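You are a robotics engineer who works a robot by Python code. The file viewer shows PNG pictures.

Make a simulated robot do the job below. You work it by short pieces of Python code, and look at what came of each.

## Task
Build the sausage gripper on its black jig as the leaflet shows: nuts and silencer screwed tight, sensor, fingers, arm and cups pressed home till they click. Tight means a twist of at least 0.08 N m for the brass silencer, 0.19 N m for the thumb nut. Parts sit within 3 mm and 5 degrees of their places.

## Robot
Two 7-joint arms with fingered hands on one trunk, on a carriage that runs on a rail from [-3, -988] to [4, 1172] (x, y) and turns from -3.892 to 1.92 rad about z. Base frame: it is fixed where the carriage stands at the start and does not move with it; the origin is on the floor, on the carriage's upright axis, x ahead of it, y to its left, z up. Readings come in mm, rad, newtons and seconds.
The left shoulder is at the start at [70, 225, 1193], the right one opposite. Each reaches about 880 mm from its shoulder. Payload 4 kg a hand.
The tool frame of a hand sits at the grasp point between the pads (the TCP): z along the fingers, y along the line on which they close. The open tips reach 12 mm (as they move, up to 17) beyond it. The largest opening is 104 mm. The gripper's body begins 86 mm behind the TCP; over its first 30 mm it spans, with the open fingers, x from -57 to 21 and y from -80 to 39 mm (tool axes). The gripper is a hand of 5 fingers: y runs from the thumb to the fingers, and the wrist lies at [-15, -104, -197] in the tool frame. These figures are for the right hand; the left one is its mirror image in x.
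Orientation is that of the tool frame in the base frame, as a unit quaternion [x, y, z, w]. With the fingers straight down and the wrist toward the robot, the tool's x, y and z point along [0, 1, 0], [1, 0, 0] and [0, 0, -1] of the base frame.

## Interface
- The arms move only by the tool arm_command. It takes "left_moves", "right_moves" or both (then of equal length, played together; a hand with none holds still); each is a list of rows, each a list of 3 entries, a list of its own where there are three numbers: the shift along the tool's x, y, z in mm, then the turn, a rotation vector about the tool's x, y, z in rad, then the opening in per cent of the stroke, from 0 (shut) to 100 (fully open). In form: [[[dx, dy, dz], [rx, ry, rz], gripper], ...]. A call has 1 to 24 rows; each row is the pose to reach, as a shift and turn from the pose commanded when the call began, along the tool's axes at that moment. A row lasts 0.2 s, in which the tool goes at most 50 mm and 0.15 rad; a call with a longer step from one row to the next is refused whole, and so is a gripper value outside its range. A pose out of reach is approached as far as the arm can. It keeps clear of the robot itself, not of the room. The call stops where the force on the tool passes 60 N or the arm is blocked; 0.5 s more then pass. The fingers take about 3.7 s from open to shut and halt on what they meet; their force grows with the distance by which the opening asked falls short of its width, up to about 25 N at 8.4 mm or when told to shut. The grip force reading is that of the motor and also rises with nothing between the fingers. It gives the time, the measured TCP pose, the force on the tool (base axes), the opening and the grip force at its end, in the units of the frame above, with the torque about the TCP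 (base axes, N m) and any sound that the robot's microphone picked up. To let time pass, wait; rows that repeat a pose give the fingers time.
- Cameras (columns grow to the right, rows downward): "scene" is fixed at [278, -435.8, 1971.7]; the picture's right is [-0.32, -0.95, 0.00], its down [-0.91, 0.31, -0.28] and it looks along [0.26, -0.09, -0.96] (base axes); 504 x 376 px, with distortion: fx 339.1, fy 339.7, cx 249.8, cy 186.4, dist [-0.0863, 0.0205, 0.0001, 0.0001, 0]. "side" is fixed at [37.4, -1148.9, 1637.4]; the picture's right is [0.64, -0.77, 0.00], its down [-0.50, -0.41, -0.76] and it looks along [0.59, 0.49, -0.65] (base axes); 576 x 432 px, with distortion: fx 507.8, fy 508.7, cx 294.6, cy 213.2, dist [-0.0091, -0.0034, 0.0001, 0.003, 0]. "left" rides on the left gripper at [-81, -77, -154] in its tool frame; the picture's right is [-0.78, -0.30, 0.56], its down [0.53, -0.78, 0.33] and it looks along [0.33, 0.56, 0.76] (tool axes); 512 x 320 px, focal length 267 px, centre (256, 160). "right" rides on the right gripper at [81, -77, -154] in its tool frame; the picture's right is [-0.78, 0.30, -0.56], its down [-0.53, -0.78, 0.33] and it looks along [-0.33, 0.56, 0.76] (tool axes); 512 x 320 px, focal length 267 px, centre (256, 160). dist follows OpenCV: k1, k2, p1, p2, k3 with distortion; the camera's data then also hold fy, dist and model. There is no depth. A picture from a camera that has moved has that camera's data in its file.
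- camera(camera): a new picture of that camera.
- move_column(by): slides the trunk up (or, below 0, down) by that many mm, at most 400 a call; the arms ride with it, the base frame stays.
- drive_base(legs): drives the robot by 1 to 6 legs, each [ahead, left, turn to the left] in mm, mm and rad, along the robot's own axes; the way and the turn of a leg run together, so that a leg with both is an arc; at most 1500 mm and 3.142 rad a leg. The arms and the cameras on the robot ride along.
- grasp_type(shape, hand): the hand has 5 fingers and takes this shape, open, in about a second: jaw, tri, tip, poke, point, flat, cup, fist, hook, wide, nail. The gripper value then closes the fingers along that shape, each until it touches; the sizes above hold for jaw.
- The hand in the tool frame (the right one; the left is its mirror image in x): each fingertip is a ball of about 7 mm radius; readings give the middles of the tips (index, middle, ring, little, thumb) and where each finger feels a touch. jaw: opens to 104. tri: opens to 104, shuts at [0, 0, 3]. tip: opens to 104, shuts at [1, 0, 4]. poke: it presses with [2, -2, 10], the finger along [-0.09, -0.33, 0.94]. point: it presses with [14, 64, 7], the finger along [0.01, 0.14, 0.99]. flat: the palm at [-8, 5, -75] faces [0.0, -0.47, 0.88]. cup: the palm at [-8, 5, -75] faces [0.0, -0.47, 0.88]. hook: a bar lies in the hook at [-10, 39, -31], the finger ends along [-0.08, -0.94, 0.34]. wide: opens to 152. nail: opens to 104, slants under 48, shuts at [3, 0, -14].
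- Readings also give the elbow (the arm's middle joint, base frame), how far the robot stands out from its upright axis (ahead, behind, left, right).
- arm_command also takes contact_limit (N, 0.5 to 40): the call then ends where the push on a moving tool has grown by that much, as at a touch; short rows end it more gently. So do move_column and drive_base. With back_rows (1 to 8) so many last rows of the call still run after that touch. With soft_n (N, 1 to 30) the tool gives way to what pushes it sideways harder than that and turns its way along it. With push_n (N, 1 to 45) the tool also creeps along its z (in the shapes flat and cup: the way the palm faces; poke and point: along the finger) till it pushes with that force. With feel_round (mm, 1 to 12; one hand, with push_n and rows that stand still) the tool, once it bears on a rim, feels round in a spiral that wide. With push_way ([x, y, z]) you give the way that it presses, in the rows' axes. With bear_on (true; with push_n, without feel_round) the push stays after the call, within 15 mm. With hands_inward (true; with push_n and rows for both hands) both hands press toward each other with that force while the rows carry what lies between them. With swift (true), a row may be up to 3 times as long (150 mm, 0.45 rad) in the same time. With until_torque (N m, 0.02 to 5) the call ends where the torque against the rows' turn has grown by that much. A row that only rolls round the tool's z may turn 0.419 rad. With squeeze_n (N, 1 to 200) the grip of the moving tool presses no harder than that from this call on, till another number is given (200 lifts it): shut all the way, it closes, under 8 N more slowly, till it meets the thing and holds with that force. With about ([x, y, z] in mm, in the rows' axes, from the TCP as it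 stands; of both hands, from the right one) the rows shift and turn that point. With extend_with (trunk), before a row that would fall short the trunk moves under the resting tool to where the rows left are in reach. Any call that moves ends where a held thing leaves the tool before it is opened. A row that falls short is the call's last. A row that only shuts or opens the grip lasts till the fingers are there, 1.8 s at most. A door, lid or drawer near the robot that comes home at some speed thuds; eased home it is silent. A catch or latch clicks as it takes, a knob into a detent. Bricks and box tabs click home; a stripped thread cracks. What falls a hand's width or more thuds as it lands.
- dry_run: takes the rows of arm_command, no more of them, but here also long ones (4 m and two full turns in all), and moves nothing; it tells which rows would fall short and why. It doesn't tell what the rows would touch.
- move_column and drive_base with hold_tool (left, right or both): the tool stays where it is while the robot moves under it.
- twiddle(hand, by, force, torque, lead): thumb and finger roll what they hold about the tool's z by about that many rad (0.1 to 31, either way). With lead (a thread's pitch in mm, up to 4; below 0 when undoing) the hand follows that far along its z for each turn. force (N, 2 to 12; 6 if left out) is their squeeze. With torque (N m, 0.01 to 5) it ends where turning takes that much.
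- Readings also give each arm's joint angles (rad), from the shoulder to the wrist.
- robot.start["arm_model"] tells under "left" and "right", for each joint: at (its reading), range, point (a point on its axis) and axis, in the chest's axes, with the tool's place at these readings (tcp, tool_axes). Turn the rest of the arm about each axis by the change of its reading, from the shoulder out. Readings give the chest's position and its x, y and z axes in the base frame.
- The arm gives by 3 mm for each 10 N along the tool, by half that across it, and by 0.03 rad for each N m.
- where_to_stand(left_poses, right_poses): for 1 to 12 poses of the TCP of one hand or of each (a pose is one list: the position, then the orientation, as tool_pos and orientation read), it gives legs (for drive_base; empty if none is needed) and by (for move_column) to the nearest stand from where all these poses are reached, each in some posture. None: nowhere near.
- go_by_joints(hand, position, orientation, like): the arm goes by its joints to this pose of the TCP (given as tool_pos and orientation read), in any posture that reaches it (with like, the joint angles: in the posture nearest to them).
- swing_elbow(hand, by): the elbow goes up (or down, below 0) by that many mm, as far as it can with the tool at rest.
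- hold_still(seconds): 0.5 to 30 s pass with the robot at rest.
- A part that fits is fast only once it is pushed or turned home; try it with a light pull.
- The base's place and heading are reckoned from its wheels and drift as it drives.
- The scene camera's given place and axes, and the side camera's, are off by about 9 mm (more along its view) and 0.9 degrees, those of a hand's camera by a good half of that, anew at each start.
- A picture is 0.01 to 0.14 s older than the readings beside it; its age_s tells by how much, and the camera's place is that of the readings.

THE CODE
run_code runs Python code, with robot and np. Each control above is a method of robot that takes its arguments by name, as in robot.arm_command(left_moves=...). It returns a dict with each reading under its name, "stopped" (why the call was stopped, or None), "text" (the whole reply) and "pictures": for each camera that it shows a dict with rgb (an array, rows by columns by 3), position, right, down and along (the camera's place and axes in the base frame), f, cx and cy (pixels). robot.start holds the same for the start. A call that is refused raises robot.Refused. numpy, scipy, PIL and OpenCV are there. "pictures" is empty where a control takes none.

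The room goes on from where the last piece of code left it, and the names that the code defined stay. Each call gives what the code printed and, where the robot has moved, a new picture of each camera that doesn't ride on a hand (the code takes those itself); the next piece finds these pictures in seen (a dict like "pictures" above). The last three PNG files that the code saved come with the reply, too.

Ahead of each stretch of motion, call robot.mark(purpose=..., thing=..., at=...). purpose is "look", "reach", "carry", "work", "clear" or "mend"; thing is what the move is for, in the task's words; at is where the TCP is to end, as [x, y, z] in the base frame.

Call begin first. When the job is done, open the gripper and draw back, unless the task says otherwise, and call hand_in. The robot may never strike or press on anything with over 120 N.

Request:
begin()

```text
The code runs in /workdir/runs/start0.
time: 0.0
left_tool_pos: [619.9, -80.9, 1176.8]
left_orientation: [0.707, 0.707, -0.001, 0.0]
left_force: [-0.6, -0.4, -0.3]
left_moment: [-0.01, -0.04, -0.01]
left_opening: 103.6
left_grip_force: 0.0
left_shape: jaw
left_fingertips: [[-5.8, 57.4, 3.2], [10.9, 58.8, 3.7], [28.0, 60.3, -0.3], [42.6, 57.1, -18.6], [-0.1, -58.2, 2.3]]
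left_joint angles: [1.433, -0.197, -0.702, 1.232, 0.387, -1.944, 0.792]
left_elbow: [398.0, 144.1, 1163.1]
right_tool_pos: [363.2, -472.9, 1134.2]
right_orientation: [0.707, 0.707, 0.0, 0.0]
right_force: [0.7, 0.7, 0.7]
right_moment: [0.01, 0.0, -0.02]
right_opening: 103.5
right_grip_force: 0.0
right_shape: jaw
right_fingertips: [[5.9, 59.0, 2.4], [-11.1, 59.4, 4.3], [-27.8, 58.4, 0.3], [-43.3, 57.0, -19.0], [-0.8, -58.6, 1.7]]
right_joint angles: [-0.07, 1.175, 0.932, 2.142, 1.408, -1.874, 0.253]
right_elbow: [75.6, -543.4, 1076.6]
trunk travel left (down, up): [-688.0, 252.0]
robot x, y, heading: [2.0, 0.2, 0.001]
stands out: [696.0, 228.0, 1392.0, 1209.0]
chest position: [0.0, -0.7, 1193.2]
chest axes: [[1.0, 0.0, 0.0], [0.0, 1.0, 0.0], [0.0, 0.0, 1.0]]
at 0 s; pictures: scene, side
```

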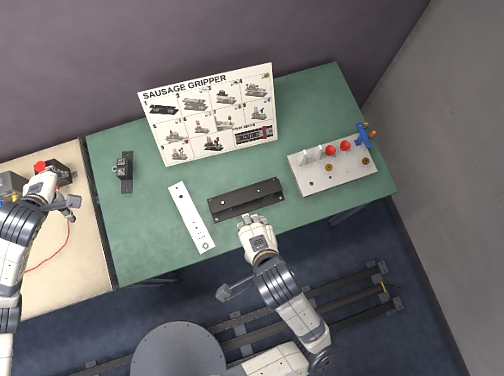

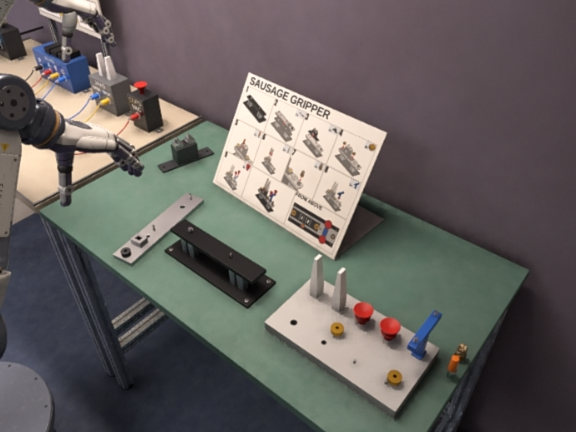

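```python
from PIL import Image
import cv2, json
print(robot.start.keys())
def save(pic,name,scale=3,crop=None):
    im=Image.fromarray(pic['rgb'])
    if crop: im=im.crop(crop)
    im=im.resize((int(im.width*scale),int(im.height*scale)),Image.LANCZOS); im.save(name)
P={}
for c in ['scene','side','left','right']:
    r=robot.camera(camera=c); P[c]=r['pictures'][c]
    print(c,{k:v for k,v in P[c].items() if k!='rgb'})
save(P['side'],'a.png',3); save(P['scene'],'b.png',3); save(P['right'],'c.png',3)
print(robot.start['arm_model'])
```

```text
dict_keys(['stopped', 'text', 'time', 'left_tool_pos', 'left_orientation', 'left_force', 'left_moment', 'left_opening', 'left_grip_force', 'left_shape', 'left_fingertips', 'left_joint angles', 'left_elbow', 'right_tool_pos', 'right_orientation', 'right_force', 'right_moment', 'right_opening', 'right_grip_force', 'right_shape', 'right_fingertips', 'right_joint angles', 'right_elbow', 'trunk travel left (down, up)', 'robot x, y, heading', 'stands out', 'chest position', 'chest axes', 'pictures', 'arm_model'])
scene {'position': array([ 278. , -435.8, 1971.7]), 'right': array([-0.3227, -0.9465,  0.    ]), 'down': array([-0.9087,  0.3098, -0.2799]), 'along': array([ 0.2649, -0.0903, -0.96  ]), 'f': 339.1, 'cx': 249.8, 'cy': 186.4, 'fy': 339.7, 'dist': array([-0.0863,  0.0205,  0.0001,  0.0001,  0.    ]), 'model': 'radial', 'age_s': 0.025}
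side {'position': array([   37.4, -1148.9,  1637.4]), 'right': array([ 0.6369, -0.771 ,  0.    ]), 'down': array([-0.4987, -0.4119, -0.7626]), 'along': array([ 0.588 ,  0.4857, -0.6468]), 'f': 507.8, 'cx': 294.6, 'cy': 213.2, 'fy': 508.7, 'dist': array([-0.0091, -0.0034,  0.0001,  0.003 ,  0.    ]), 'model': 'radial', 'age_s': 0.024}
left {'position': array([ 541.8, -162. , 1330.6]), 'right': array([-0.297 , -0.7753, -0.5572]), 'down': array([-0.7766,  0.5357, -0.3314]), 'along': array([ 0.5555,  0.3344, -0.7613]), 'f': 266.9, 'cx': 256.0, 'cy': 160.0, 'age_s': 0.015}
right {'position': array([ 285.9, -389.7, 1287.6]), 'right': array([ 0.2962, -0.7764,  0.5564]), 'down': array([-0.7769, -0.5347, -0.3324]), 'along': array([ 0.5556, -0.3337, -0.7616]), 'f': 266.9, 'cx': 256.0, 'cy': 160.0, 'age_s': 0.034}
{'left': {'at': [1.43292, -0.19792, -0.7025, 1.23203, 0.38729, -1.94412, 0.79203], 'range': [[-1.15192, 2.96706], [-0.40143, 2.56563], [-2.56563, 2.56563], [0.03491, 2.51327], [-2.86234, 2.86234], [-2.00713, 2.00713], [-3.00197, 3.00197]], 'point': [[70.0, 155.0, 0.0], [70.0, 225.0, 0.0], [169.0, 204.9, -13.7], [399.8, 145.5, -30.4], [449.2, 78.1, 32.1], [515.2, -66.1, 181.1], [548.3, -66.1, 137.1]], 'axis': [[0.0, -1.0, 0.0], [0.1375, 0.0, 0.9905], [-0.9712, 0.1967, 0.1348], [-0.2375, -0.7484, -0.6193], [-0.303, 0.6628, -0.6847], [-0.5685, -0.7024, -0.4284], [-0.6017, -0.0002, 0.7987]], 'slides': [False, False, False, False, False, False, False], 'tcp': [619.6, -81.1, -16.2], 'tool_axes': [[-0.0001, 1.0, 0.0002], [1.0, 0.0001, -0.0002], [-0.0002, 0.0002, -1.0]]}, 'right': {'at': [-0.06912, 1.17478, 0.93201, 2.14222, 1.409, -1.87466, 0.2529], 'range': [[-1.15192, 2.96706], [-0.40143, 2.56563], [-2.56563, 2.56563], [0.03491, 2.51327], [-2.86234, 2.86234], [-2.00713, 2.00713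], [-3.00197, 3.00197]], 'point': [[70.0, -155.0, 0.0], [70.0, -225.0, 0.0], [67.3, -319.1, -39.2], [73.8, -544.9, -116.9], [137.5, -539.3, -34.4], [258.8, -487.4, 138.6], [291.9, -487.4, 94.7]], 'axis': [[0.0, -1.0, 0.0], [-0.9976, 0.0, 0.069], [-0.0266, -0.9226, -0.3848], [-0.763, -0.23, 0.6042], [0.5576, 0.2386, 0.7951], [0.1997, -0.9682, 0.1505], [0.6019, 0.0001, -0.7986]], 'slides': [False, False, False, False, False, False, False], 'tcp': [363.3, -472.4, -58.6], 'tool_axes': [[0.0, 1.0, 0.0001], [1.0, 0.0, 0.0001], [0.0001, 0.0001, -1.0]]}}
at 0 s; pictures: a.png, b.png, c.png
```

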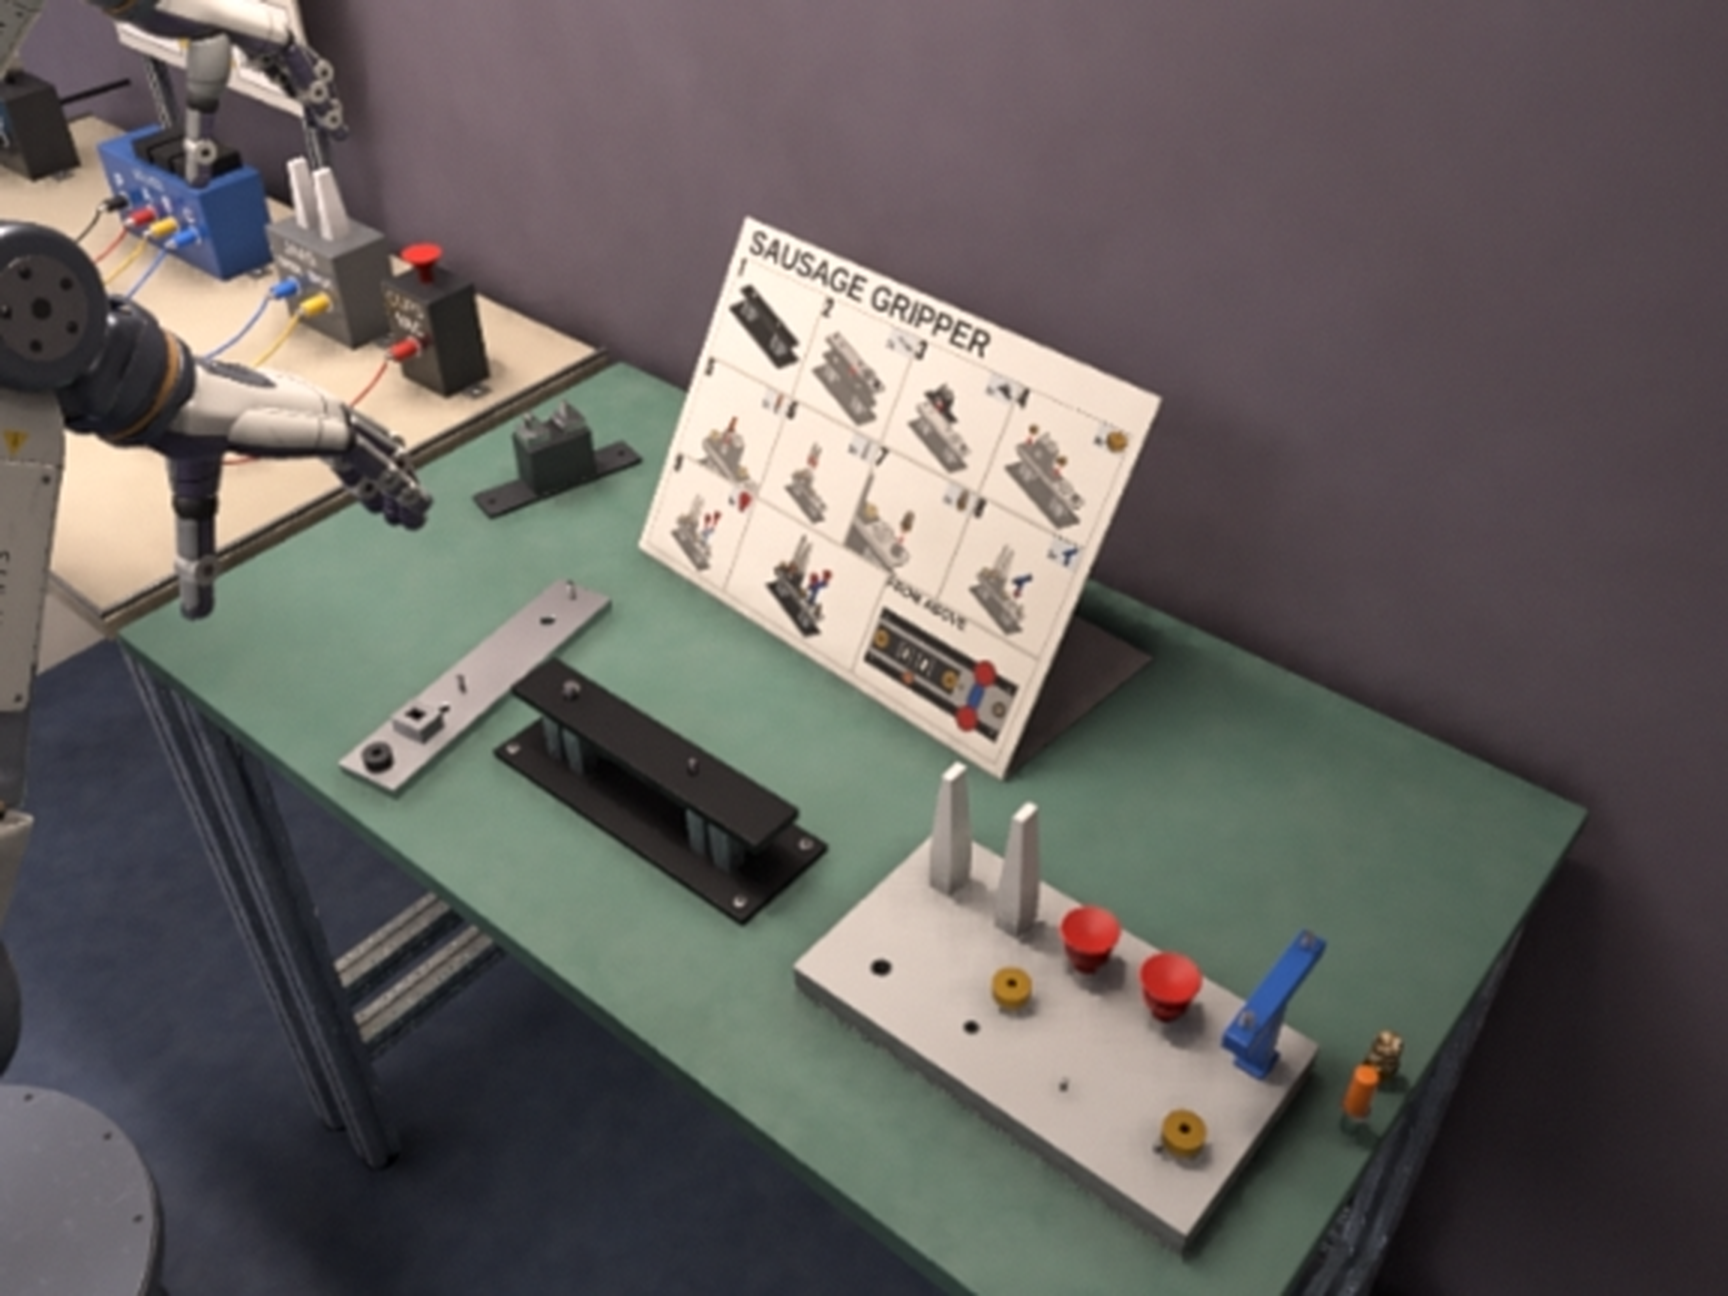

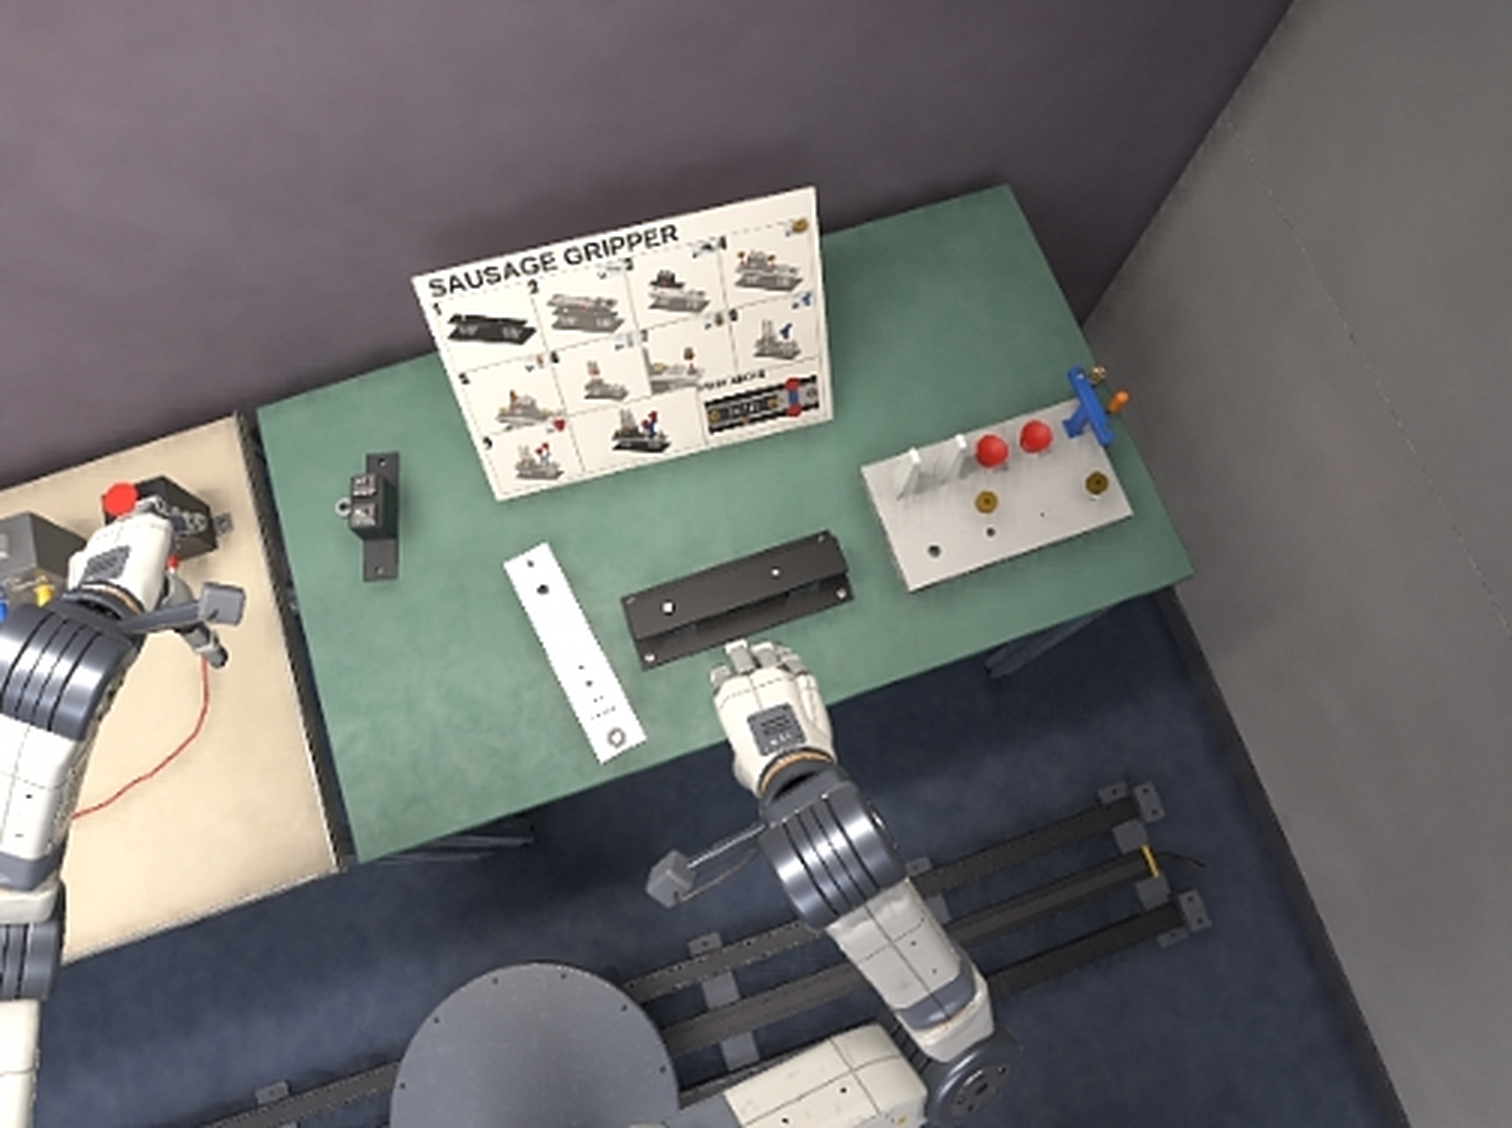

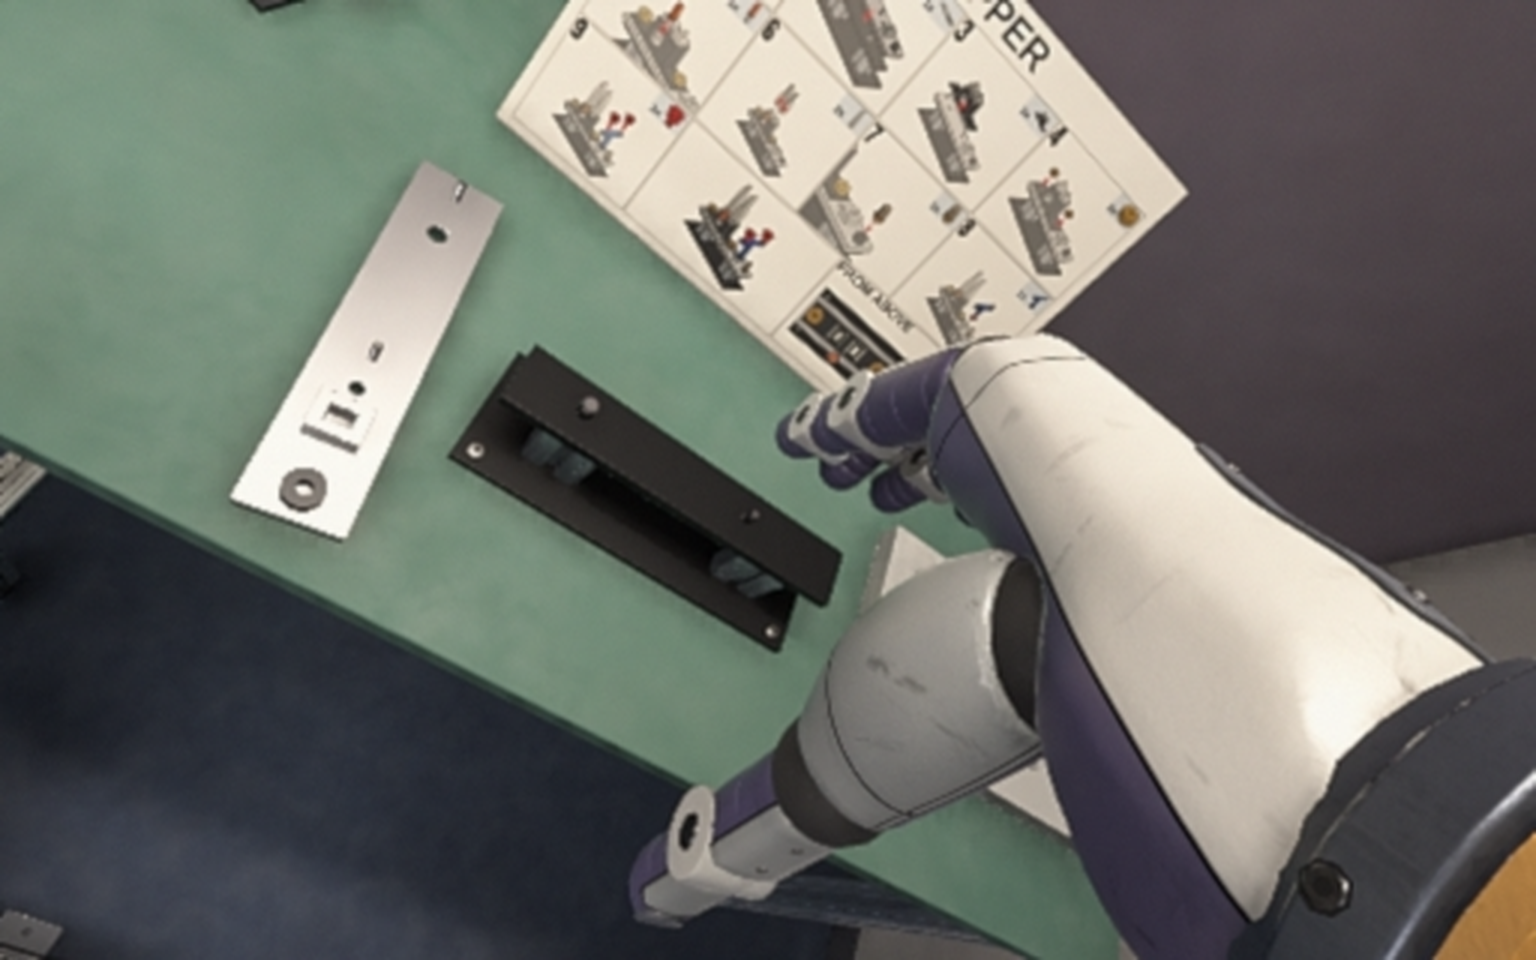

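```python
def avg(c,n=8):
    ps=[robot.camera(camera=c)['pictures'][c] for i in range(n)]
    p=dict(ps[-1]); p['rgb']=np.clip(np.mean([q['rgb'].astype(float) for q in ps],0),0,255).astype(np.uint8); return p
import time
t=time.time()
P0={c:avg(c,6) for c in ['scene','side','left','right']}
print(time.time()-t)
save(P0['left'],'a.png',3)
def rect(pic,corn,w,h,name):
    H=cv2.getPerspectiveTransform(np.float32(corn),np.float32([[0,0],[w,0],[w,h],[0,h]]))
    o=cv2.warpPerspective(pic['rgb'],H,(w,h),flags=cv2.INTER_LANCZOS4); Image.fromarray(o).save(name)
rect(P0['side'],(np.array([[748,217],[1162,400],[1003,779],[639,546]])+.5)/3-.5,1500,1100,'b.png')
save(P0['right'],'c.png',6,(160,0,410,140))
```

```text
4.862889766693115
at 0 s; pictures: a.png, b.png, c.png
```

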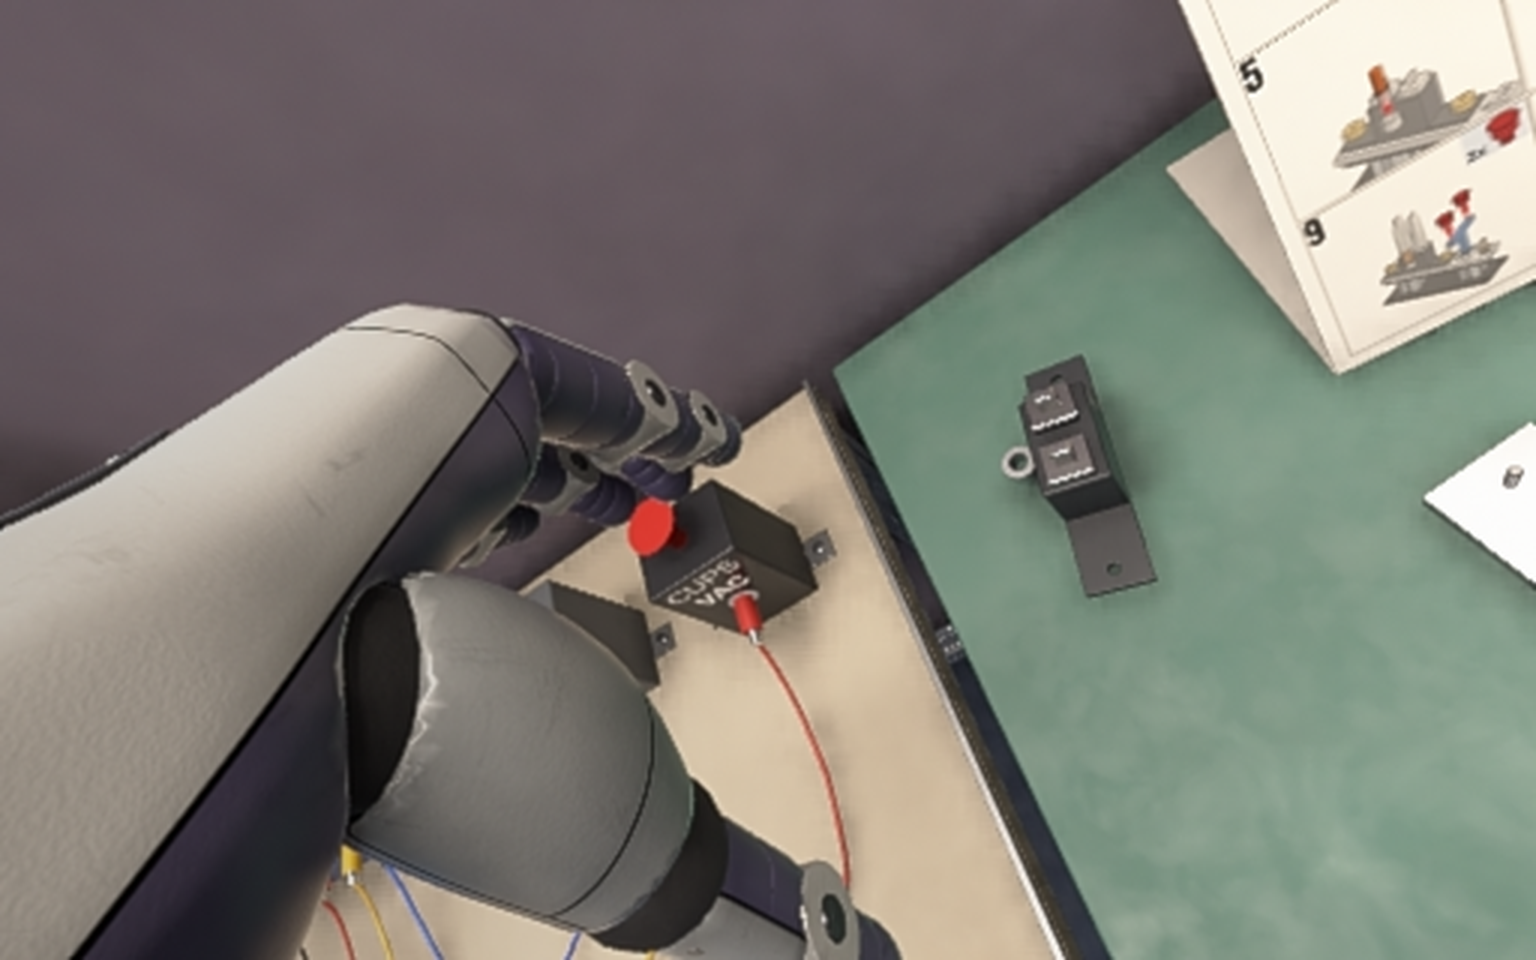

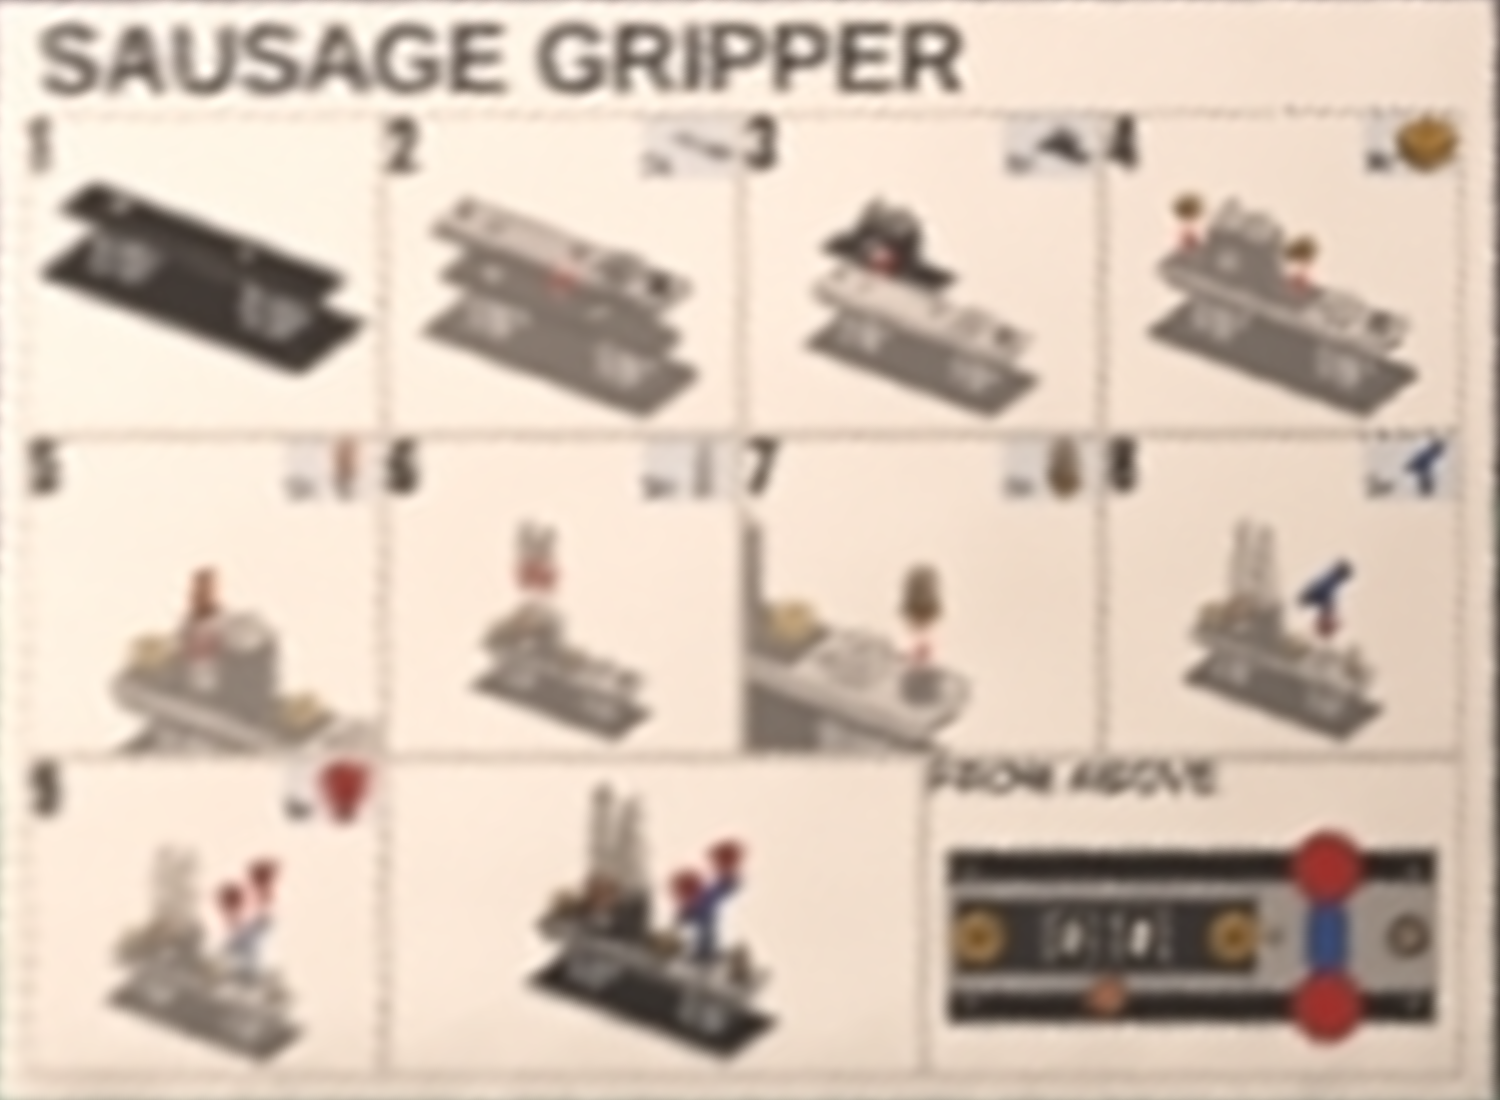

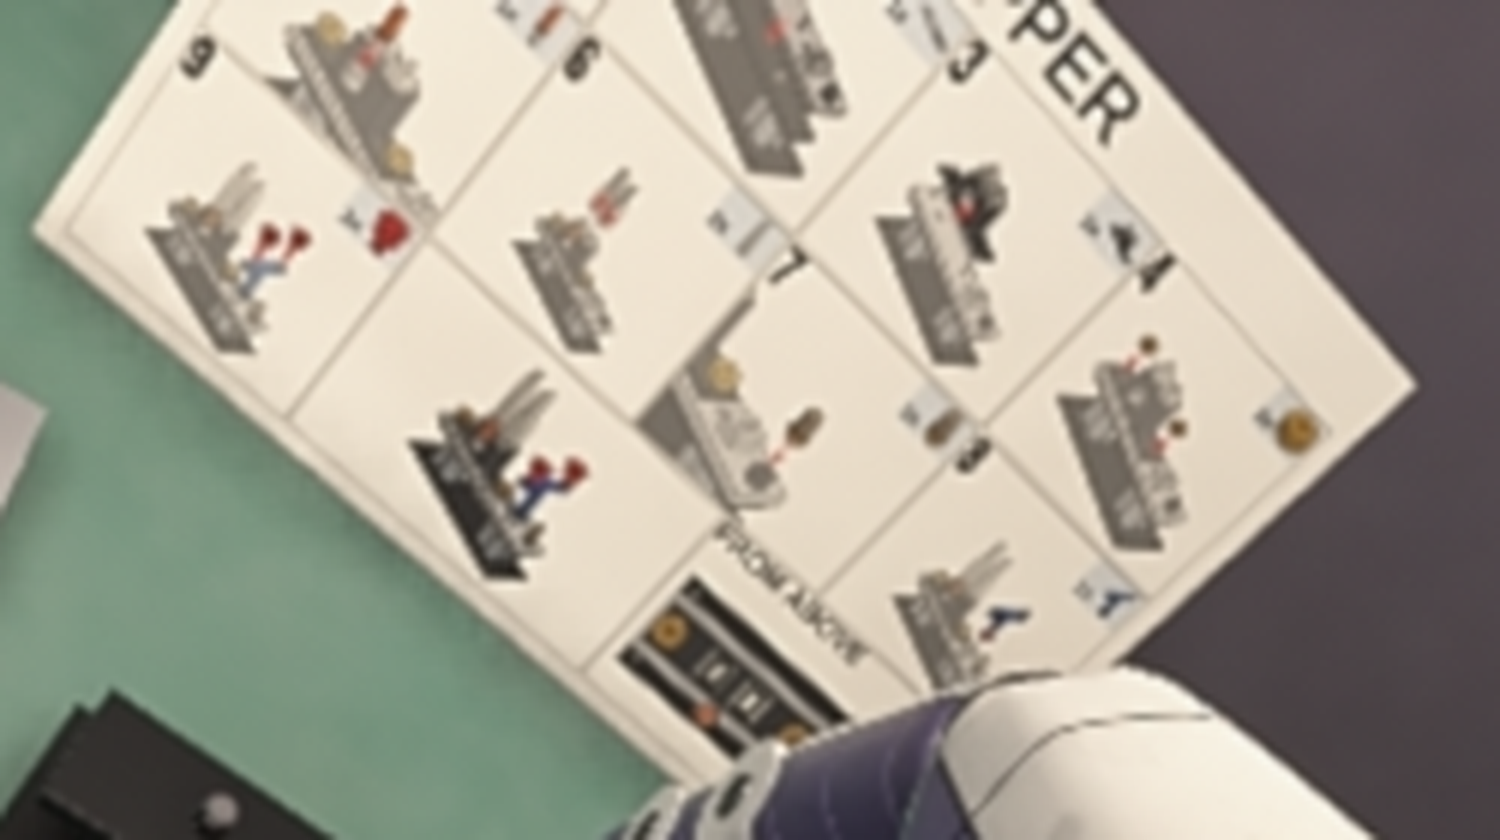

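```python
from PIL import ImageDraw
from scipy.spatial.transform import Rotation as Rot
from scipy.optimize import least_squares
np.set_printoptions(precision=2,suppress=True,linewidth=160)
def camR(p):
    M=np.array([p['right'],p['down'],p['along']],float); u,s,vt=np.linalg.svd(M); return u@vt
def proj(p,X):
    X=np.atleast_2d(np.array(X,float)); c=(X-p['position'])@camR(p).T
    x=c[:,0]/c[:,2]; y=c[:,1]/c[:,2]
    if 'dist' in p:
        k1,k2,p1,p2,k3=p['dist']; r2=x*x+y*y; d=1+k1*r2+k2*r2*r2+k3*r2**3
        x,y=x*d+2*p1*x*y+p2*(r2+2*x*x), y*d+p1*(r2+2*y*y)+2*p2*x*y
    return np.squeeze(np.stack([p['f']*x+p['cx'],p.get('fy',p['f'])*y+p['cy']],1))
def ray(p,uv):
    K=np.array([[p['f'],0,p['cx']],[0,p.get('fy',p['f']),p['cy']],[0,0,1.]])
    q=cv2.undistortPoints(np.array([[uv]],float),K,np.array(p.get('dist',np.zeros(5)),float))[0,0]
    d=camR(p).T@np.array([q[0],q[1],1]); return np.array(p['position'],float),d/np.linalg.norm(d)
def onz(p,uv,z):
    o,d=ray(p,uv); return o+d*(z-o[2])/d[2]
def tri(obs):
    A=np.zeros((3,3));b=np.zeros(3);rs=[ray(p,uv) for p,uv in obs]
    for o,d in rs:
        M=np.eye(3)-np.outer(d,d);A+=M;b+=M@o
    X=np.linalg.solve(A,b)
    s=least_squares(lambda X:np.concatenate([proj(p,X)-uv for p,uv in obs]),X)
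    return s.x,s.fun
def zoom(p,box,name=None,scale=None,pts=None,lines=None,step=10,gamma=1.0):
    x0,y0,x1,y1=[int(v) for v in box]
    if scale is None: scale=max(1,int(min(1400/(x1-x0),1000/(y1-y0))))
    a=p['rgb']
    if gamma!=1: a=(255*(a/255.)**gamma).astype(np.uint8)
    im=Image.fromarray(a).crop((x0,y0,x1,y1)).resize(((x1-x0)*scale,(y1-y0)*scale),Image.BICUBIC)
    d=ImageDraw.Draw(im)
    f=lambda u,v:((u-x0+.5)*scale,(v-y0+.5)*scale)
    for u in range((x0//step+1)*step,x1,step):
        X=f(u,0)[0]; d.line([X,0,X,8],fill='yellow'); d.text((X+2,8),str(u),fill='yellow')
        for v in range((y0//step+1)*step,y1,step):
            X,Y=f(u,v); d.ellipse([X-1,Y-1,X+1,Y+1],fill='cyan')
    for v in range((y0//step+1)*step,y1,step):
        Y=f(0,v)[1]; d.line([0,Y,8,Y],fill='yellow'); d.text((10,Y-5),str(v),fill='yellow')
    if pts is not None:
        for u,v in np.atleast_2d(proj(p,pts)):
            X,Y=f(u,v); d.line([X-5,Y,X+5,Y],fill='magenta'); d.line([X,Y-5,X,Y+5],fill='magenta')
    if lines is not None:
        for L in lines:
            d.line([f(u,v) for u,v in proj(p,L)],fill=(255,0,255))
    if name: im.save(name)
    return im
zoom(P0['side'],(255,240,480,425),'a.png',6)
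zoom(P0['side'],(105,125,290,315),'b.png',6,gamma=.8)
zoom(P0['right'],(65,40,310,230),'c.png',6,gamma=.8)
```

```text
at 0 s; pictures: a.png, b.png, c.png
```

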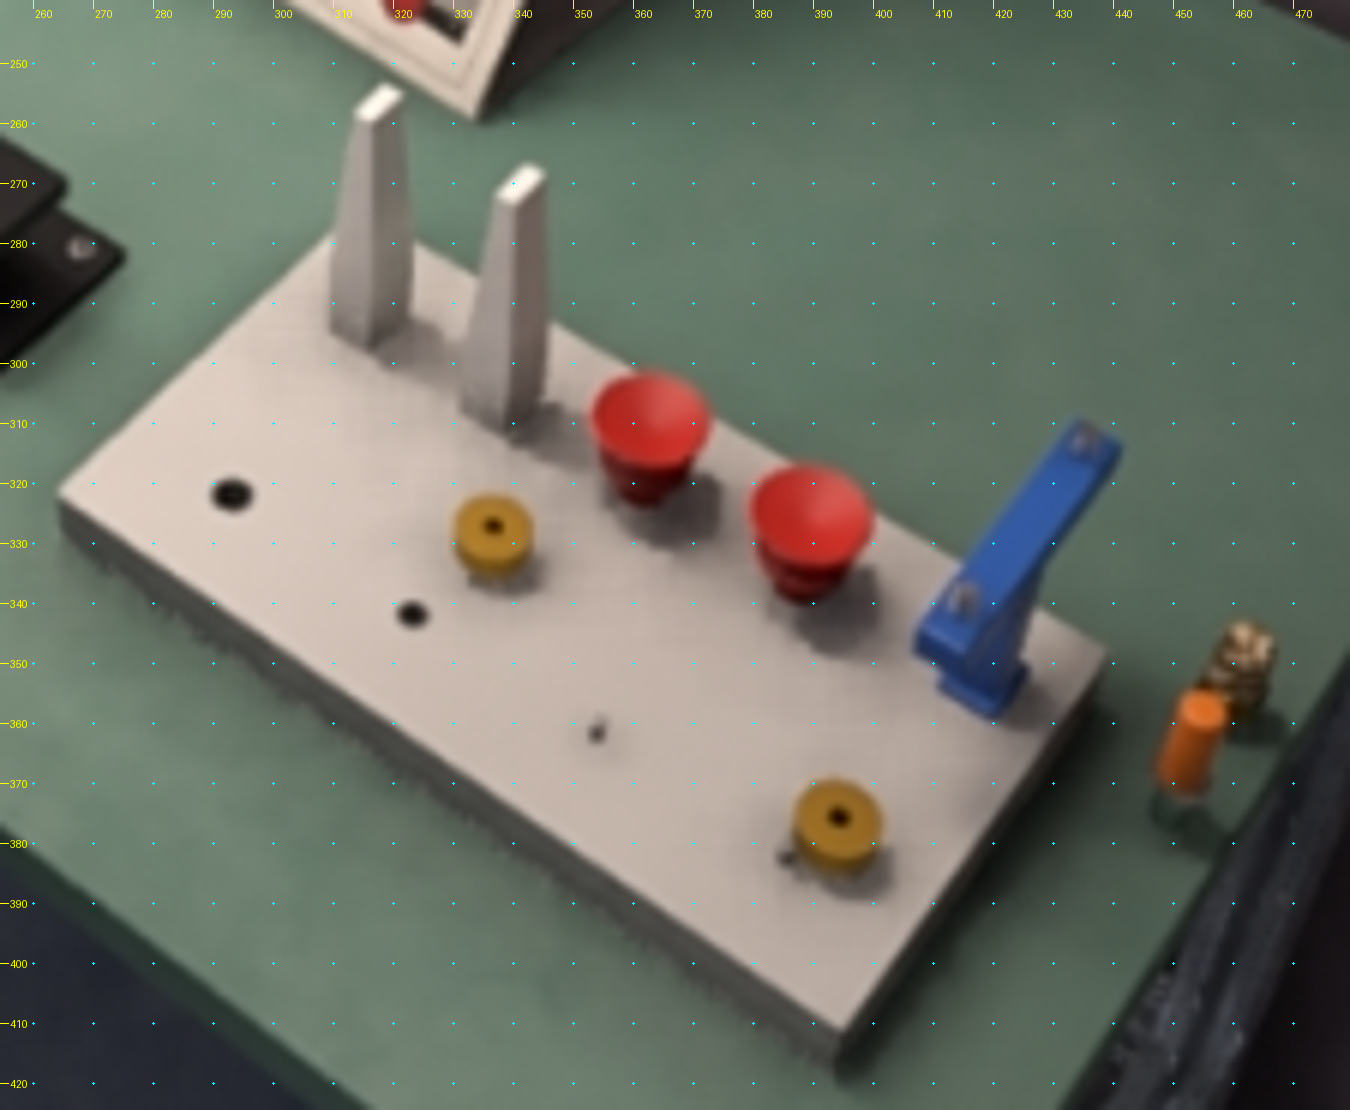

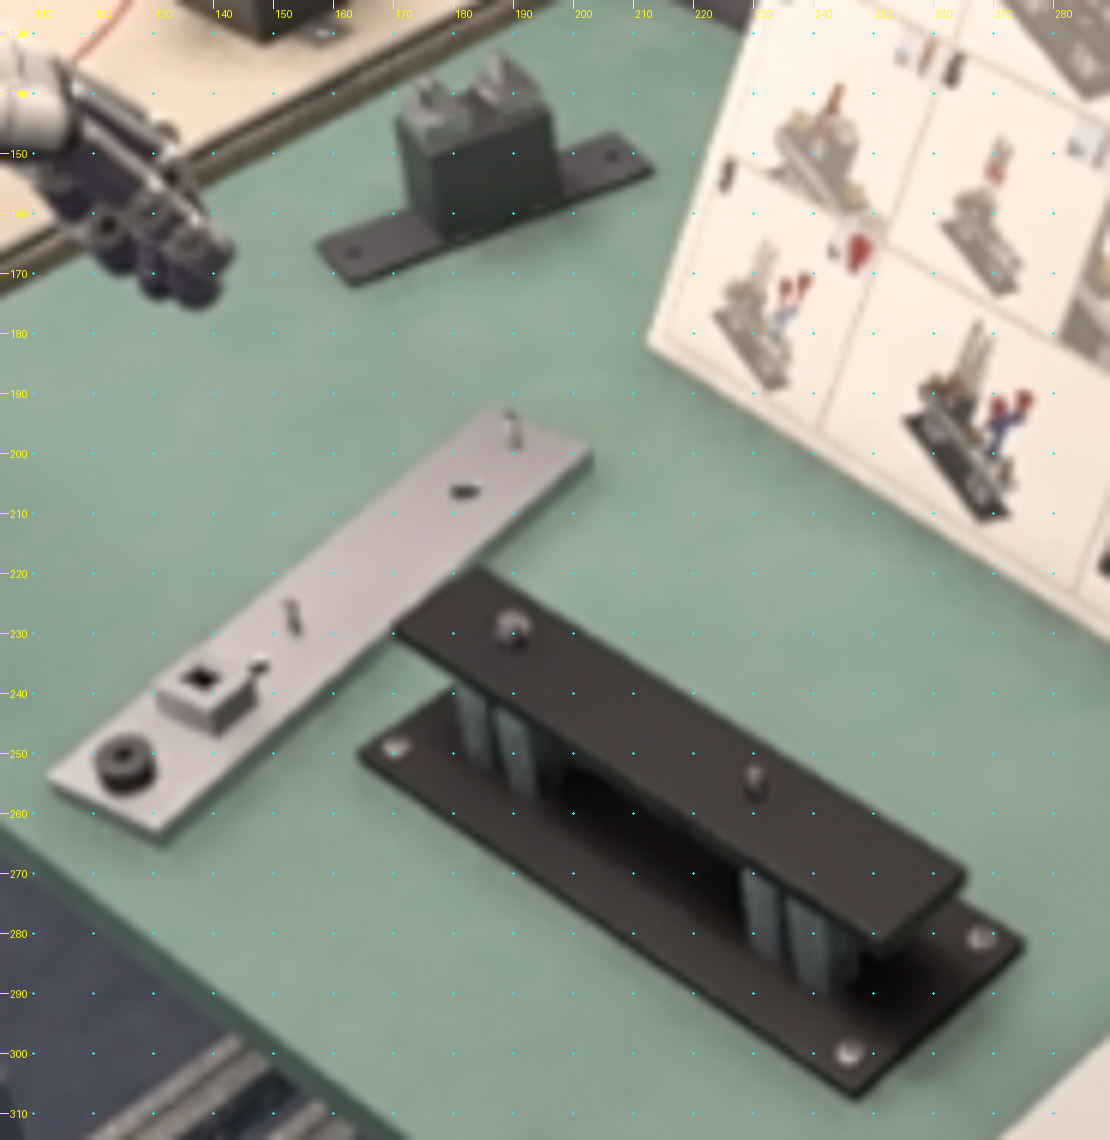

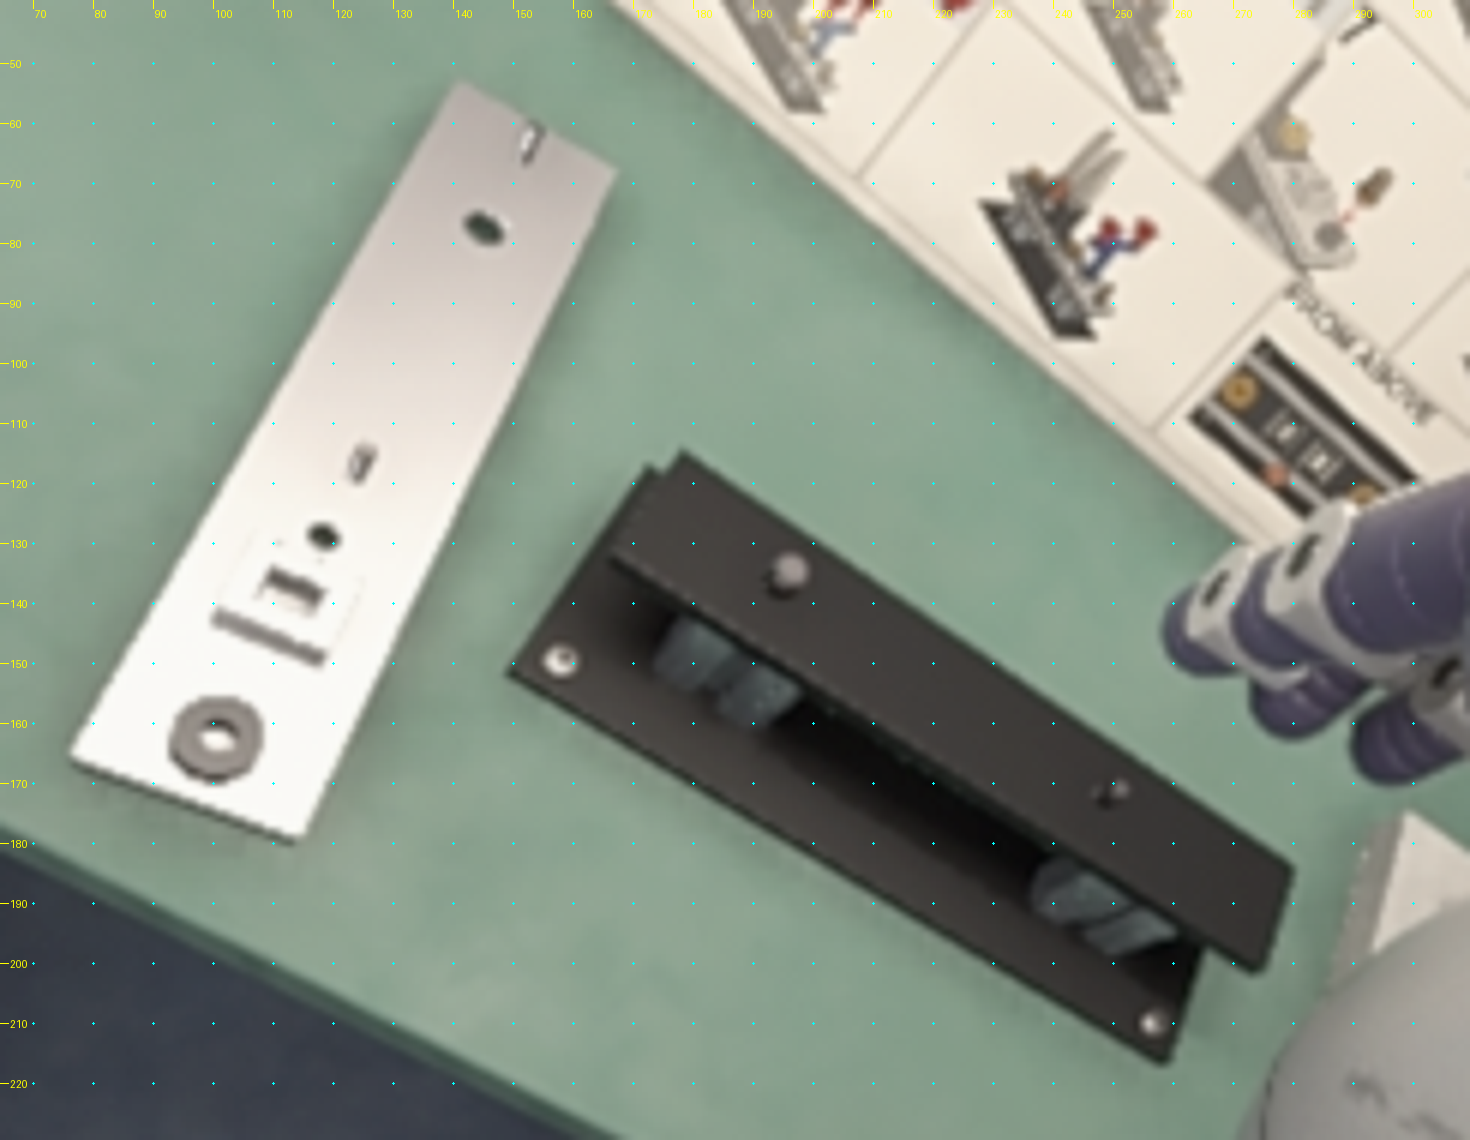

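```python
zoom(P0['scene'],(275,105,405,205),'a.png',10)
zoom(P0['scene'],(105,140,295,260),'b.png',8,gamma=.8)
zoom(P0['left'],(320,100,420,210),'c.png',10,gamma=.8)
```

```text
at 0 s; pictures: a.png, b.png, c.png
```

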